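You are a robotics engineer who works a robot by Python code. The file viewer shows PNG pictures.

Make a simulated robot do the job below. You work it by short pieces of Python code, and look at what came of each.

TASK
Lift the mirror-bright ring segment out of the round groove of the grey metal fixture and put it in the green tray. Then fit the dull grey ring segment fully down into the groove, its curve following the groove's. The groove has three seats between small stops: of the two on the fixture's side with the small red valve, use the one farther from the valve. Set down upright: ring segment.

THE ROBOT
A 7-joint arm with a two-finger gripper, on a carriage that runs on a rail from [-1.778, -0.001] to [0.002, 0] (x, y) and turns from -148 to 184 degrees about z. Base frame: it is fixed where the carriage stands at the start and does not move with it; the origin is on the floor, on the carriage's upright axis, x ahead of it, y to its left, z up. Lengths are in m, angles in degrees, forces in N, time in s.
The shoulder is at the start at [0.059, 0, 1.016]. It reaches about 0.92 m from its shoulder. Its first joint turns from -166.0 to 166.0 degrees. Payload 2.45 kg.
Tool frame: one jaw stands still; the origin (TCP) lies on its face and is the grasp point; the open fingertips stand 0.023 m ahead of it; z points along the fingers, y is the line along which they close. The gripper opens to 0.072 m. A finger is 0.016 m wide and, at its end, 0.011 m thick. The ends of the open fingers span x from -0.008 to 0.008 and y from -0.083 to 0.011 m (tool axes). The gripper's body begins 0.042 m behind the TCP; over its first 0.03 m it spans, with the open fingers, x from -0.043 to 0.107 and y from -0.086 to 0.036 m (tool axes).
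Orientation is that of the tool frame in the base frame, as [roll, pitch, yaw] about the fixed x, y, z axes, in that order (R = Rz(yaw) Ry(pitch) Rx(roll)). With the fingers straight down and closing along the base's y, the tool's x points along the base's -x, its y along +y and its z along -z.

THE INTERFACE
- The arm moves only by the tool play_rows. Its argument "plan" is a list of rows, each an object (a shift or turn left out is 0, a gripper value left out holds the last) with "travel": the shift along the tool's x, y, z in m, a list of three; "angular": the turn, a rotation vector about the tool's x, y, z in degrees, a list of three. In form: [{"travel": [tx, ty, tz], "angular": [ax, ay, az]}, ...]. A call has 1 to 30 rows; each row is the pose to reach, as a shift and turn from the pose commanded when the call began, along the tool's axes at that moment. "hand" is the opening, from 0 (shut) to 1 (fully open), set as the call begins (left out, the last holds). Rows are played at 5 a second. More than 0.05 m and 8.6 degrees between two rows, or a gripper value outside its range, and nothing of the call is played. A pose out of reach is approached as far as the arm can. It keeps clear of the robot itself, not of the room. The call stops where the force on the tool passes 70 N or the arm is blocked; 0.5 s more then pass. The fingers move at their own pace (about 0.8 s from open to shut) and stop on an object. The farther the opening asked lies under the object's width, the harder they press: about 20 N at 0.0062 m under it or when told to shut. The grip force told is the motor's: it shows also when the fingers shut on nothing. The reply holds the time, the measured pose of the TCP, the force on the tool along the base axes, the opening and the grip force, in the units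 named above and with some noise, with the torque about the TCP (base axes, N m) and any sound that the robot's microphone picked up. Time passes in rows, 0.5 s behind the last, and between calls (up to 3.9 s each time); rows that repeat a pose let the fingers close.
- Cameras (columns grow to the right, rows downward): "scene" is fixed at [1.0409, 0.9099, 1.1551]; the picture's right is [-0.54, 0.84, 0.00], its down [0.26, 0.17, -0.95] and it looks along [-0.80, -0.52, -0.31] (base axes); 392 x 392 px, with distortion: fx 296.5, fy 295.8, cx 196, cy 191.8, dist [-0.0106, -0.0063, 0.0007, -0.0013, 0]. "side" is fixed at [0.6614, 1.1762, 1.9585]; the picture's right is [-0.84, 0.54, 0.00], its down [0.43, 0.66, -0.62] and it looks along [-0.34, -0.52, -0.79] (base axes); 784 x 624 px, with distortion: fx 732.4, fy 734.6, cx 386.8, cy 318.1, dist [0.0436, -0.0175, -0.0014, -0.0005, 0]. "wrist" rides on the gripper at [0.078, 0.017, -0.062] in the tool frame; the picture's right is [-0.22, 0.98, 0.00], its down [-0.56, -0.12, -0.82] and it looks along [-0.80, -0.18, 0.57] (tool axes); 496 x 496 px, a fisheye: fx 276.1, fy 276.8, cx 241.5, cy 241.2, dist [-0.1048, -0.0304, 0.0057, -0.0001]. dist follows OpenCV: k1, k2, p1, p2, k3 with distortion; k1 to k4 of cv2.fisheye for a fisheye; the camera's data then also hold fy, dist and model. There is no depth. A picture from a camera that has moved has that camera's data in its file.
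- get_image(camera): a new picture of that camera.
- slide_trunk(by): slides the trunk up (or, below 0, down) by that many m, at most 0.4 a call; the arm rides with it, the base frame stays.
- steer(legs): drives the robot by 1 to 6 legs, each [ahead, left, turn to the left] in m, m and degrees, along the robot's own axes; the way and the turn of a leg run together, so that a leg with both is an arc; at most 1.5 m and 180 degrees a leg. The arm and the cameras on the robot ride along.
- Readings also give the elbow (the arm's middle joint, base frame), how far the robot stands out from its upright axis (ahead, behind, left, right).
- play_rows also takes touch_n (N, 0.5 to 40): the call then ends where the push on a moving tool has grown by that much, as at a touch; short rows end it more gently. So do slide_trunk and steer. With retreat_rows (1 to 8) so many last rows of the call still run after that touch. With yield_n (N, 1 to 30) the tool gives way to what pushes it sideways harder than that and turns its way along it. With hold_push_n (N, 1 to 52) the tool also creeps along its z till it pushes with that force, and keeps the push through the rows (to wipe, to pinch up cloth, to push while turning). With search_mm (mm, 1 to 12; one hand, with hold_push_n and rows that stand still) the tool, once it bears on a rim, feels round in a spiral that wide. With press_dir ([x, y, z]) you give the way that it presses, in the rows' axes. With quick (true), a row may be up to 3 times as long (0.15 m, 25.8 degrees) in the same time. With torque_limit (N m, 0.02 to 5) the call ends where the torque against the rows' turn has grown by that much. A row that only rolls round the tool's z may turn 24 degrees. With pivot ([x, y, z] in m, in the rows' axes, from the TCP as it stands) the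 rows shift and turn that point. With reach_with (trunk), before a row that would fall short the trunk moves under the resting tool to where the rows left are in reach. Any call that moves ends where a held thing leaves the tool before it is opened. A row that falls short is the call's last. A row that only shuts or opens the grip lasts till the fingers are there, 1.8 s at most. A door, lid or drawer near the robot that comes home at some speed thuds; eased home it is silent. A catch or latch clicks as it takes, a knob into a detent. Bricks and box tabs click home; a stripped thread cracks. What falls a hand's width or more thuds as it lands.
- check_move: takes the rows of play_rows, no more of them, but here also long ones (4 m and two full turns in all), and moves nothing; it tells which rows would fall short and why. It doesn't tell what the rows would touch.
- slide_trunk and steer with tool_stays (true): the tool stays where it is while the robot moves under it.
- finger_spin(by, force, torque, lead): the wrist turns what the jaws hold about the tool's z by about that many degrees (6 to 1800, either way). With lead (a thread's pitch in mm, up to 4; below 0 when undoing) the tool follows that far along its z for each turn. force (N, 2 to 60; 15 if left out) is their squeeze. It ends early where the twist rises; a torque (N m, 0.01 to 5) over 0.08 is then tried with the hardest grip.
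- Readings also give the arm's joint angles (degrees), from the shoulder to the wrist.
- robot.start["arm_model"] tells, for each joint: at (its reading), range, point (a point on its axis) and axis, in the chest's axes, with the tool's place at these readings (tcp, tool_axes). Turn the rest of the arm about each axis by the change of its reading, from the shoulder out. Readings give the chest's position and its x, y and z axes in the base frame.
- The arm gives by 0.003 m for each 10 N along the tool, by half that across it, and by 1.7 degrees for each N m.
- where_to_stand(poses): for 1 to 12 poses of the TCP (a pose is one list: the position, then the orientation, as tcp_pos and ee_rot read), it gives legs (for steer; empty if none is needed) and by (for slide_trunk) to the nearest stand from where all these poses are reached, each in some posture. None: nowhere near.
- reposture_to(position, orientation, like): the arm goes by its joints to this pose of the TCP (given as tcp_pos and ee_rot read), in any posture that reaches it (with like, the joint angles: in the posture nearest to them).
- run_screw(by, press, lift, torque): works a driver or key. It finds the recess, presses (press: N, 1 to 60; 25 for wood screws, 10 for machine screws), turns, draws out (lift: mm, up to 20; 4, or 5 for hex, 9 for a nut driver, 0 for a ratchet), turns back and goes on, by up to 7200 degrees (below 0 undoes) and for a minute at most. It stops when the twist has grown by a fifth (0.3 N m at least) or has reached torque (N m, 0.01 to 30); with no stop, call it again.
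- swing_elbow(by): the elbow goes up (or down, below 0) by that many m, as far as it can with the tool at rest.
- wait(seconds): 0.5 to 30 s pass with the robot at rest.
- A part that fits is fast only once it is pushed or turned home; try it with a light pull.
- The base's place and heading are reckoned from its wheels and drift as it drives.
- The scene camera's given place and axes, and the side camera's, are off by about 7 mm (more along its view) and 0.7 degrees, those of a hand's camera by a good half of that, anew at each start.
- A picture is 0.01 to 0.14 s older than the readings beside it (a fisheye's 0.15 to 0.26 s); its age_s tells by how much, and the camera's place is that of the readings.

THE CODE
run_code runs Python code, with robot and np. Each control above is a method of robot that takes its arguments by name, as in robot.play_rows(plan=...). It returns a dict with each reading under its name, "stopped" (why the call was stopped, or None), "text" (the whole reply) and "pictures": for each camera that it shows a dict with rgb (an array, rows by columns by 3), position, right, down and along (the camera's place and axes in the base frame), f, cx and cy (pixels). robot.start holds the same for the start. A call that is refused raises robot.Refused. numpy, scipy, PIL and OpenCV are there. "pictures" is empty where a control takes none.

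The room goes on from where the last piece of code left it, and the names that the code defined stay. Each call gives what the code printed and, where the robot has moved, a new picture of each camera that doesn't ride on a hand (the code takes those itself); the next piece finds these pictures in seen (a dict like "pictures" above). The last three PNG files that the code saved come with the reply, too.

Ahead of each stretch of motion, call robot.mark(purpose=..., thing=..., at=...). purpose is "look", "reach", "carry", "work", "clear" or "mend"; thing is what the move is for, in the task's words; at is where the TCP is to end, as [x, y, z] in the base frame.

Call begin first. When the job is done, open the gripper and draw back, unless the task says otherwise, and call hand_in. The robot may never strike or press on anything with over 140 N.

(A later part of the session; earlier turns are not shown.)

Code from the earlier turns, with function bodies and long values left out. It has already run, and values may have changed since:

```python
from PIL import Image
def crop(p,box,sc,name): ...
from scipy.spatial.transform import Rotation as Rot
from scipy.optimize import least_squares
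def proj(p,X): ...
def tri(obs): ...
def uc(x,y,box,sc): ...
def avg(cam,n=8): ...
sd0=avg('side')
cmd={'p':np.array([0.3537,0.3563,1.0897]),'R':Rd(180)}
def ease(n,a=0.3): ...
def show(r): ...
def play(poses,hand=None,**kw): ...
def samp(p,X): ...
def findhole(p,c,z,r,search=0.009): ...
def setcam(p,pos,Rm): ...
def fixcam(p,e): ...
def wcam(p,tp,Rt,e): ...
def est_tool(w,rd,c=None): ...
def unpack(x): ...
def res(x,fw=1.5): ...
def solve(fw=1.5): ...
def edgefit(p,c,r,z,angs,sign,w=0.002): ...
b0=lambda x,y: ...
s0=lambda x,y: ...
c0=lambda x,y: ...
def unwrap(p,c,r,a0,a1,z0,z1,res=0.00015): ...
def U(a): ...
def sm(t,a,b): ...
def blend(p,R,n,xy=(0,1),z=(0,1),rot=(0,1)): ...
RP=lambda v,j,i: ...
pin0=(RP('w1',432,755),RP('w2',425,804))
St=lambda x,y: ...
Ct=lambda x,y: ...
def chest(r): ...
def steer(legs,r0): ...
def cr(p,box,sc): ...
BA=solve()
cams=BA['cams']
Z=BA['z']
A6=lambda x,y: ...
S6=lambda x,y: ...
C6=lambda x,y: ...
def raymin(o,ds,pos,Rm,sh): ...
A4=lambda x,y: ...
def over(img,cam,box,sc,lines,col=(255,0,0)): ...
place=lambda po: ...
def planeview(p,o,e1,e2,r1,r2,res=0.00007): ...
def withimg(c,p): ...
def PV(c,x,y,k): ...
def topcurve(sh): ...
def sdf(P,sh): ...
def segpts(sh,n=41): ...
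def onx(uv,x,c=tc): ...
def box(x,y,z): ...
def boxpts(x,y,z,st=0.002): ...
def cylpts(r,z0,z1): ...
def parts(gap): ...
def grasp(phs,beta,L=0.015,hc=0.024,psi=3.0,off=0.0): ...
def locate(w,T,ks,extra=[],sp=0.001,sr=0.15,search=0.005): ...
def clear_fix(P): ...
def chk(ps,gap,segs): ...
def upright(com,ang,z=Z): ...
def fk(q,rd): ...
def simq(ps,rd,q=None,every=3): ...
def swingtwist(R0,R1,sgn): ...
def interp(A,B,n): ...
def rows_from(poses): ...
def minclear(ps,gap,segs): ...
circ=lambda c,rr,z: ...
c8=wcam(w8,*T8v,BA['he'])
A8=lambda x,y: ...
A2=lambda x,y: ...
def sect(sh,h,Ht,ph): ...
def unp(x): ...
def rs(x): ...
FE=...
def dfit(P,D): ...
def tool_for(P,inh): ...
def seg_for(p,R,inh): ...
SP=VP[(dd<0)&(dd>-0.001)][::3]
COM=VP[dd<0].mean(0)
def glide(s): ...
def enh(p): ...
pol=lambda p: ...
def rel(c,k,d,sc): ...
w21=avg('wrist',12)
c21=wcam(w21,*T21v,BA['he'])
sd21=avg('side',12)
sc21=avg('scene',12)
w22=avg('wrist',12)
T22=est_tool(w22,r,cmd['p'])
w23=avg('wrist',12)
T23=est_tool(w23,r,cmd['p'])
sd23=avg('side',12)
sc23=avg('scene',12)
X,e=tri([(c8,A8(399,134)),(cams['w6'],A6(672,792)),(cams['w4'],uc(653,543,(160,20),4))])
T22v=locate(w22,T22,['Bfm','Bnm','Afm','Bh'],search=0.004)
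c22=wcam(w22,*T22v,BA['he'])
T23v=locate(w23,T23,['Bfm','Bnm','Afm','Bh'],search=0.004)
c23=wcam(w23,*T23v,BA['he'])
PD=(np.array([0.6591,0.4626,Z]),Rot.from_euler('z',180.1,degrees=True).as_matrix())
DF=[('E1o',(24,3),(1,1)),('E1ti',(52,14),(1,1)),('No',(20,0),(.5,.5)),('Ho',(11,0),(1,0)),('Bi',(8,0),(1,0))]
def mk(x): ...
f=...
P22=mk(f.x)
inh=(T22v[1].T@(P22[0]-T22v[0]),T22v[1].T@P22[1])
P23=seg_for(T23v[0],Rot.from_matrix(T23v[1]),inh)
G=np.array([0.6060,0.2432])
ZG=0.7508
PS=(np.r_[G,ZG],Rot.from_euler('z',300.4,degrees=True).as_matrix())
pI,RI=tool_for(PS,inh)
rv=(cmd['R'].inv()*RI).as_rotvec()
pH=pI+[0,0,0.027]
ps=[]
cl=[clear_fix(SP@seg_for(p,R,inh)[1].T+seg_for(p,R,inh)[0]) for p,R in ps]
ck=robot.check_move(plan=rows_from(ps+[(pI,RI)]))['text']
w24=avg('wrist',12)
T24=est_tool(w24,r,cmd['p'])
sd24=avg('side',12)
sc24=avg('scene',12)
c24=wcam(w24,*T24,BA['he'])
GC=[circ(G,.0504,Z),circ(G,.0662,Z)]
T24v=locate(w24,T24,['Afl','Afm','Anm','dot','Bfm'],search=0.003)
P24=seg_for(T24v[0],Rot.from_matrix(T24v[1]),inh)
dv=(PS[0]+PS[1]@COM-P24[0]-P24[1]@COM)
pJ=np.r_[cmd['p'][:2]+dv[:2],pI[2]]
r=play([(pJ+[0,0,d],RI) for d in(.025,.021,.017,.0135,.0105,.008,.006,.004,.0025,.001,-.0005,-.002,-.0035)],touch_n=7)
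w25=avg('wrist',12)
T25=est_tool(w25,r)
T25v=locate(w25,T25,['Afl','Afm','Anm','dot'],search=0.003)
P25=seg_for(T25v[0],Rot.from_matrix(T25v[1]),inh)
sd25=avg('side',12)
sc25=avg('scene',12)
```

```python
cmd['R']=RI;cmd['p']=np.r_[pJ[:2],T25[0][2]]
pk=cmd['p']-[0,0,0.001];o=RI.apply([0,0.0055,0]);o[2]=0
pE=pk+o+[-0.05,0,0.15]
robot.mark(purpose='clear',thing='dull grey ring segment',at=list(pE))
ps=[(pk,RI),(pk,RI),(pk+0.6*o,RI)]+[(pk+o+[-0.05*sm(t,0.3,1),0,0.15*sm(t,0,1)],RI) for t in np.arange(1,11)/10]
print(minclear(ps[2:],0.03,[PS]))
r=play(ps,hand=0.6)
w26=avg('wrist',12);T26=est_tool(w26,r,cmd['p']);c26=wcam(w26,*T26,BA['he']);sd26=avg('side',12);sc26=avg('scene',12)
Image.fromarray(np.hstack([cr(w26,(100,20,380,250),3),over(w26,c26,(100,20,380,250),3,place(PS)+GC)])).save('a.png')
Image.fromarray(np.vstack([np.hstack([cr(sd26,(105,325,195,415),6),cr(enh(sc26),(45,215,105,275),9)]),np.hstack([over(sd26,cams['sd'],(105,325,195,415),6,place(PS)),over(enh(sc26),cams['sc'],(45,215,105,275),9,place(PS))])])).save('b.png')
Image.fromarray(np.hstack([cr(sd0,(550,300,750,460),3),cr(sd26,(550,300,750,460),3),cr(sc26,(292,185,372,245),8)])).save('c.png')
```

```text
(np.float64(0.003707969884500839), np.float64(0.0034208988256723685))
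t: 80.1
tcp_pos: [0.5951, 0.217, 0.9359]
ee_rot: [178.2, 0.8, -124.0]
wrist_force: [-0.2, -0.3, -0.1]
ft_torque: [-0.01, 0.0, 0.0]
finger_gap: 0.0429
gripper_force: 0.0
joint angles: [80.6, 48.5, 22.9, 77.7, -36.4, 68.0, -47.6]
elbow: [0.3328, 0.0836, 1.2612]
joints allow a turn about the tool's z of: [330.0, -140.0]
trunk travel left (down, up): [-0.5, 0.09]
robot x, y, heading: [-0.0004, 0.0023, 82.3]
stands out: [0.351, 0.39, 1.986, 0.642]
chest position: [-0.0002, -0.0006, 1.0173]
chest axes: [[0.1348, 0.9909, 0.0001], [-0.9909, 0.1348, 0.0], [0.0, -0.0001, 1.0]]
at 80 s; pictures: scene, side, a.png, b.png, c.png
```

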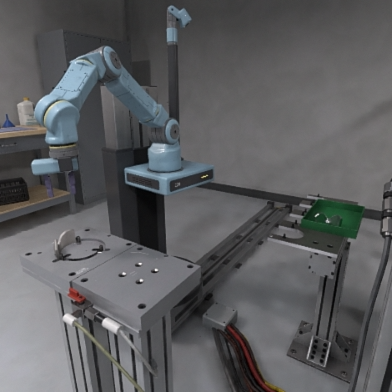

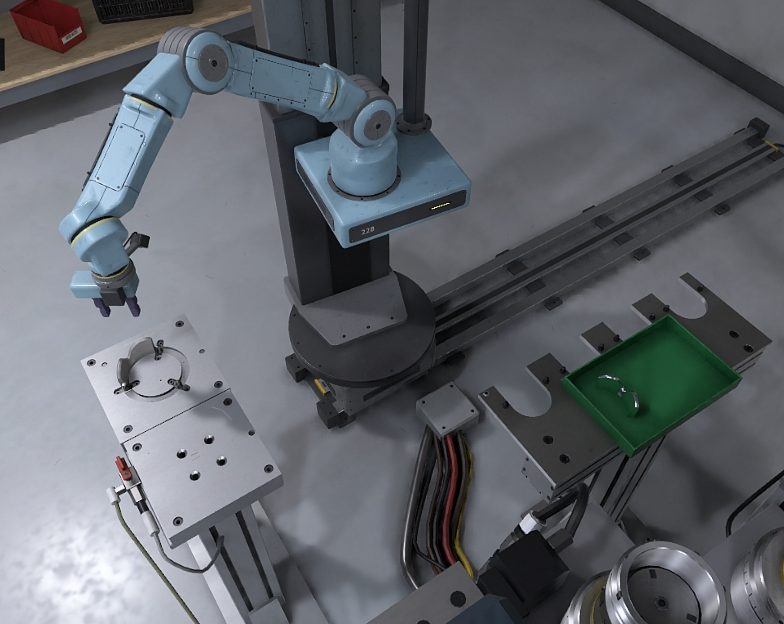

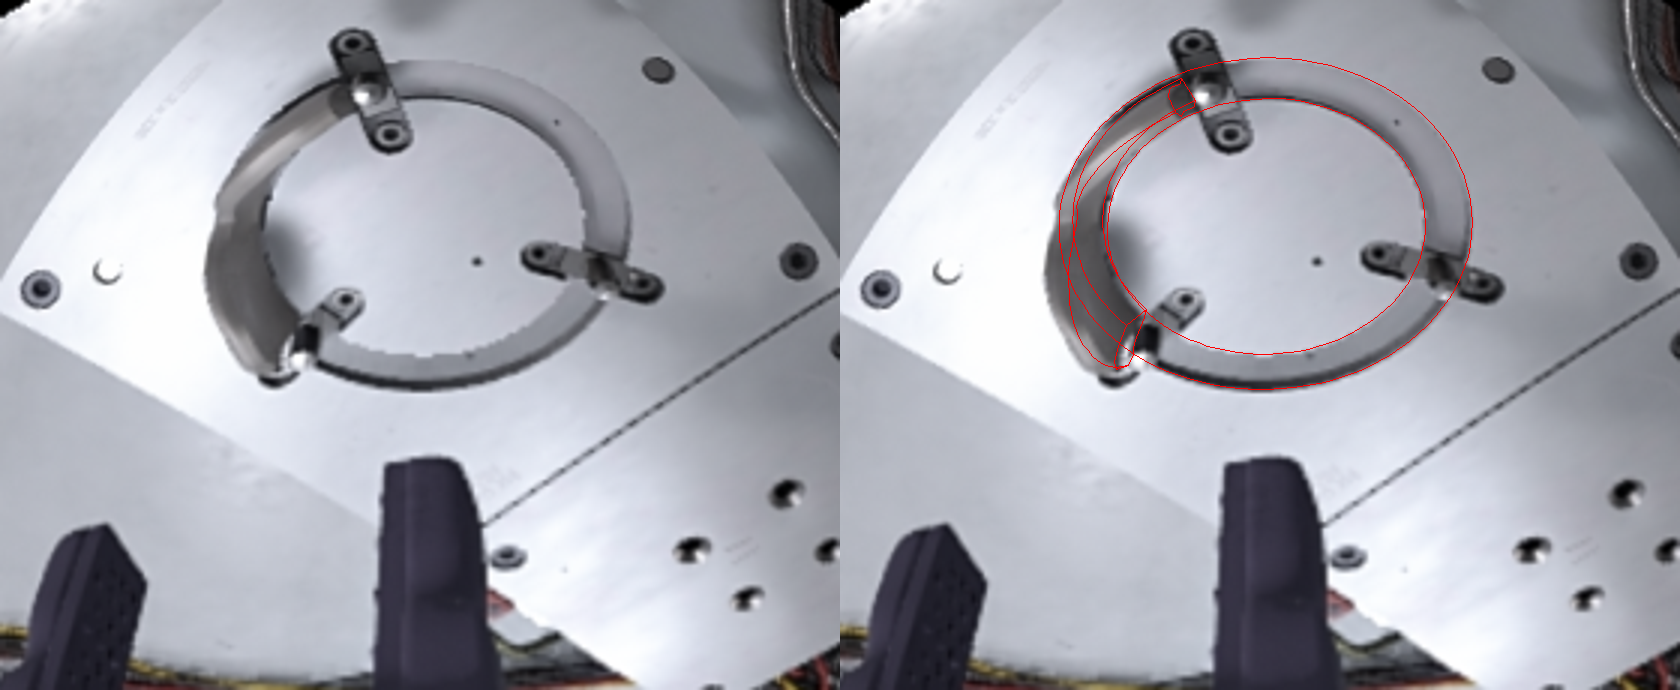

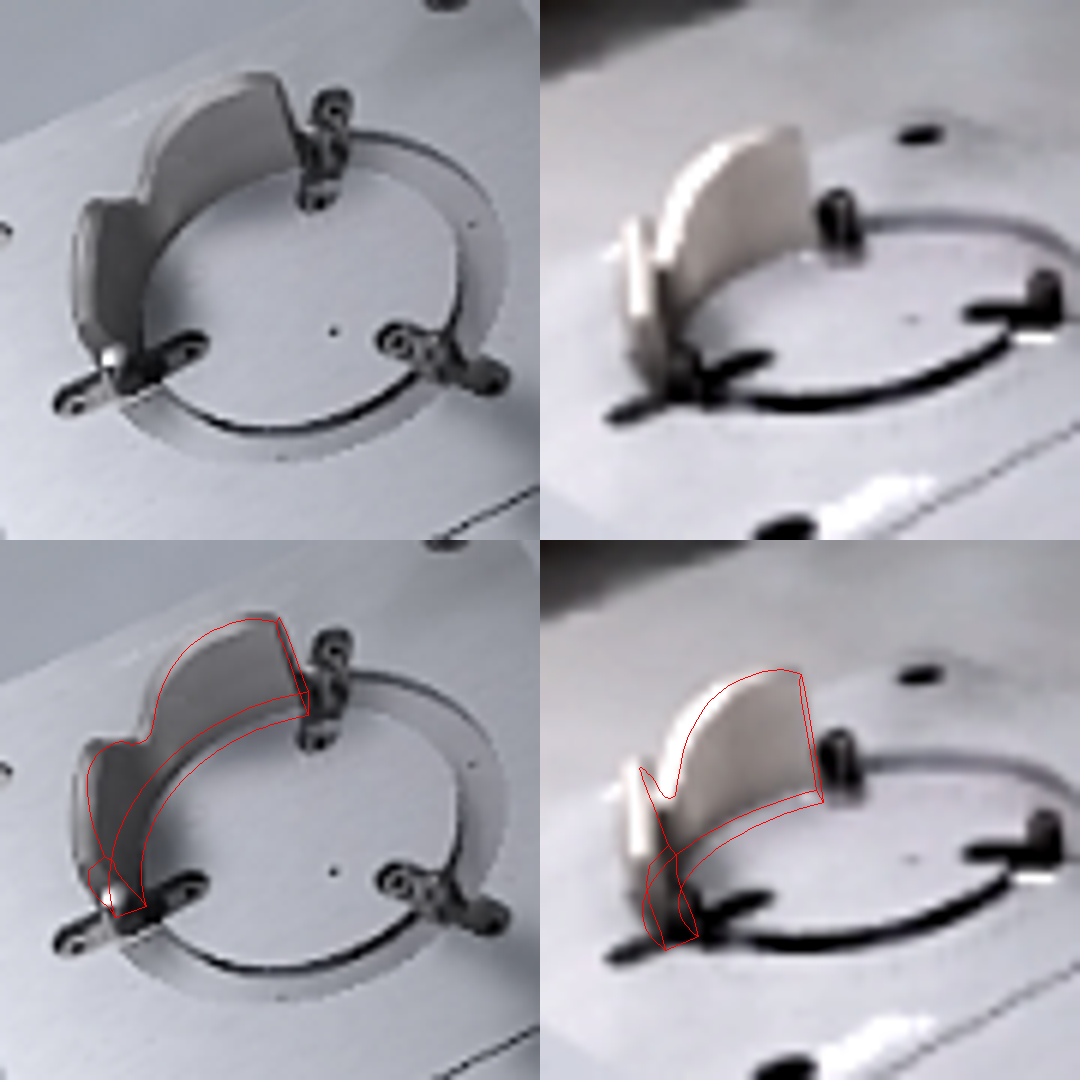

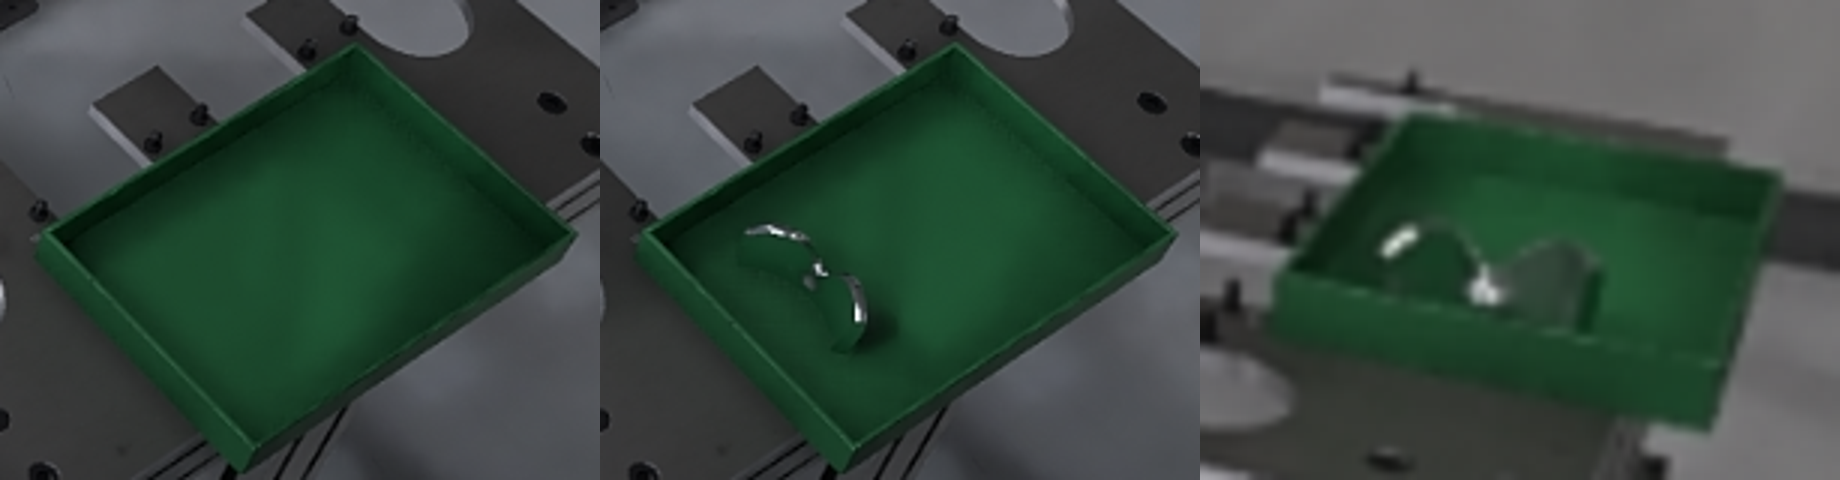

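Request:
hand_in()

```text
Handed in.
```

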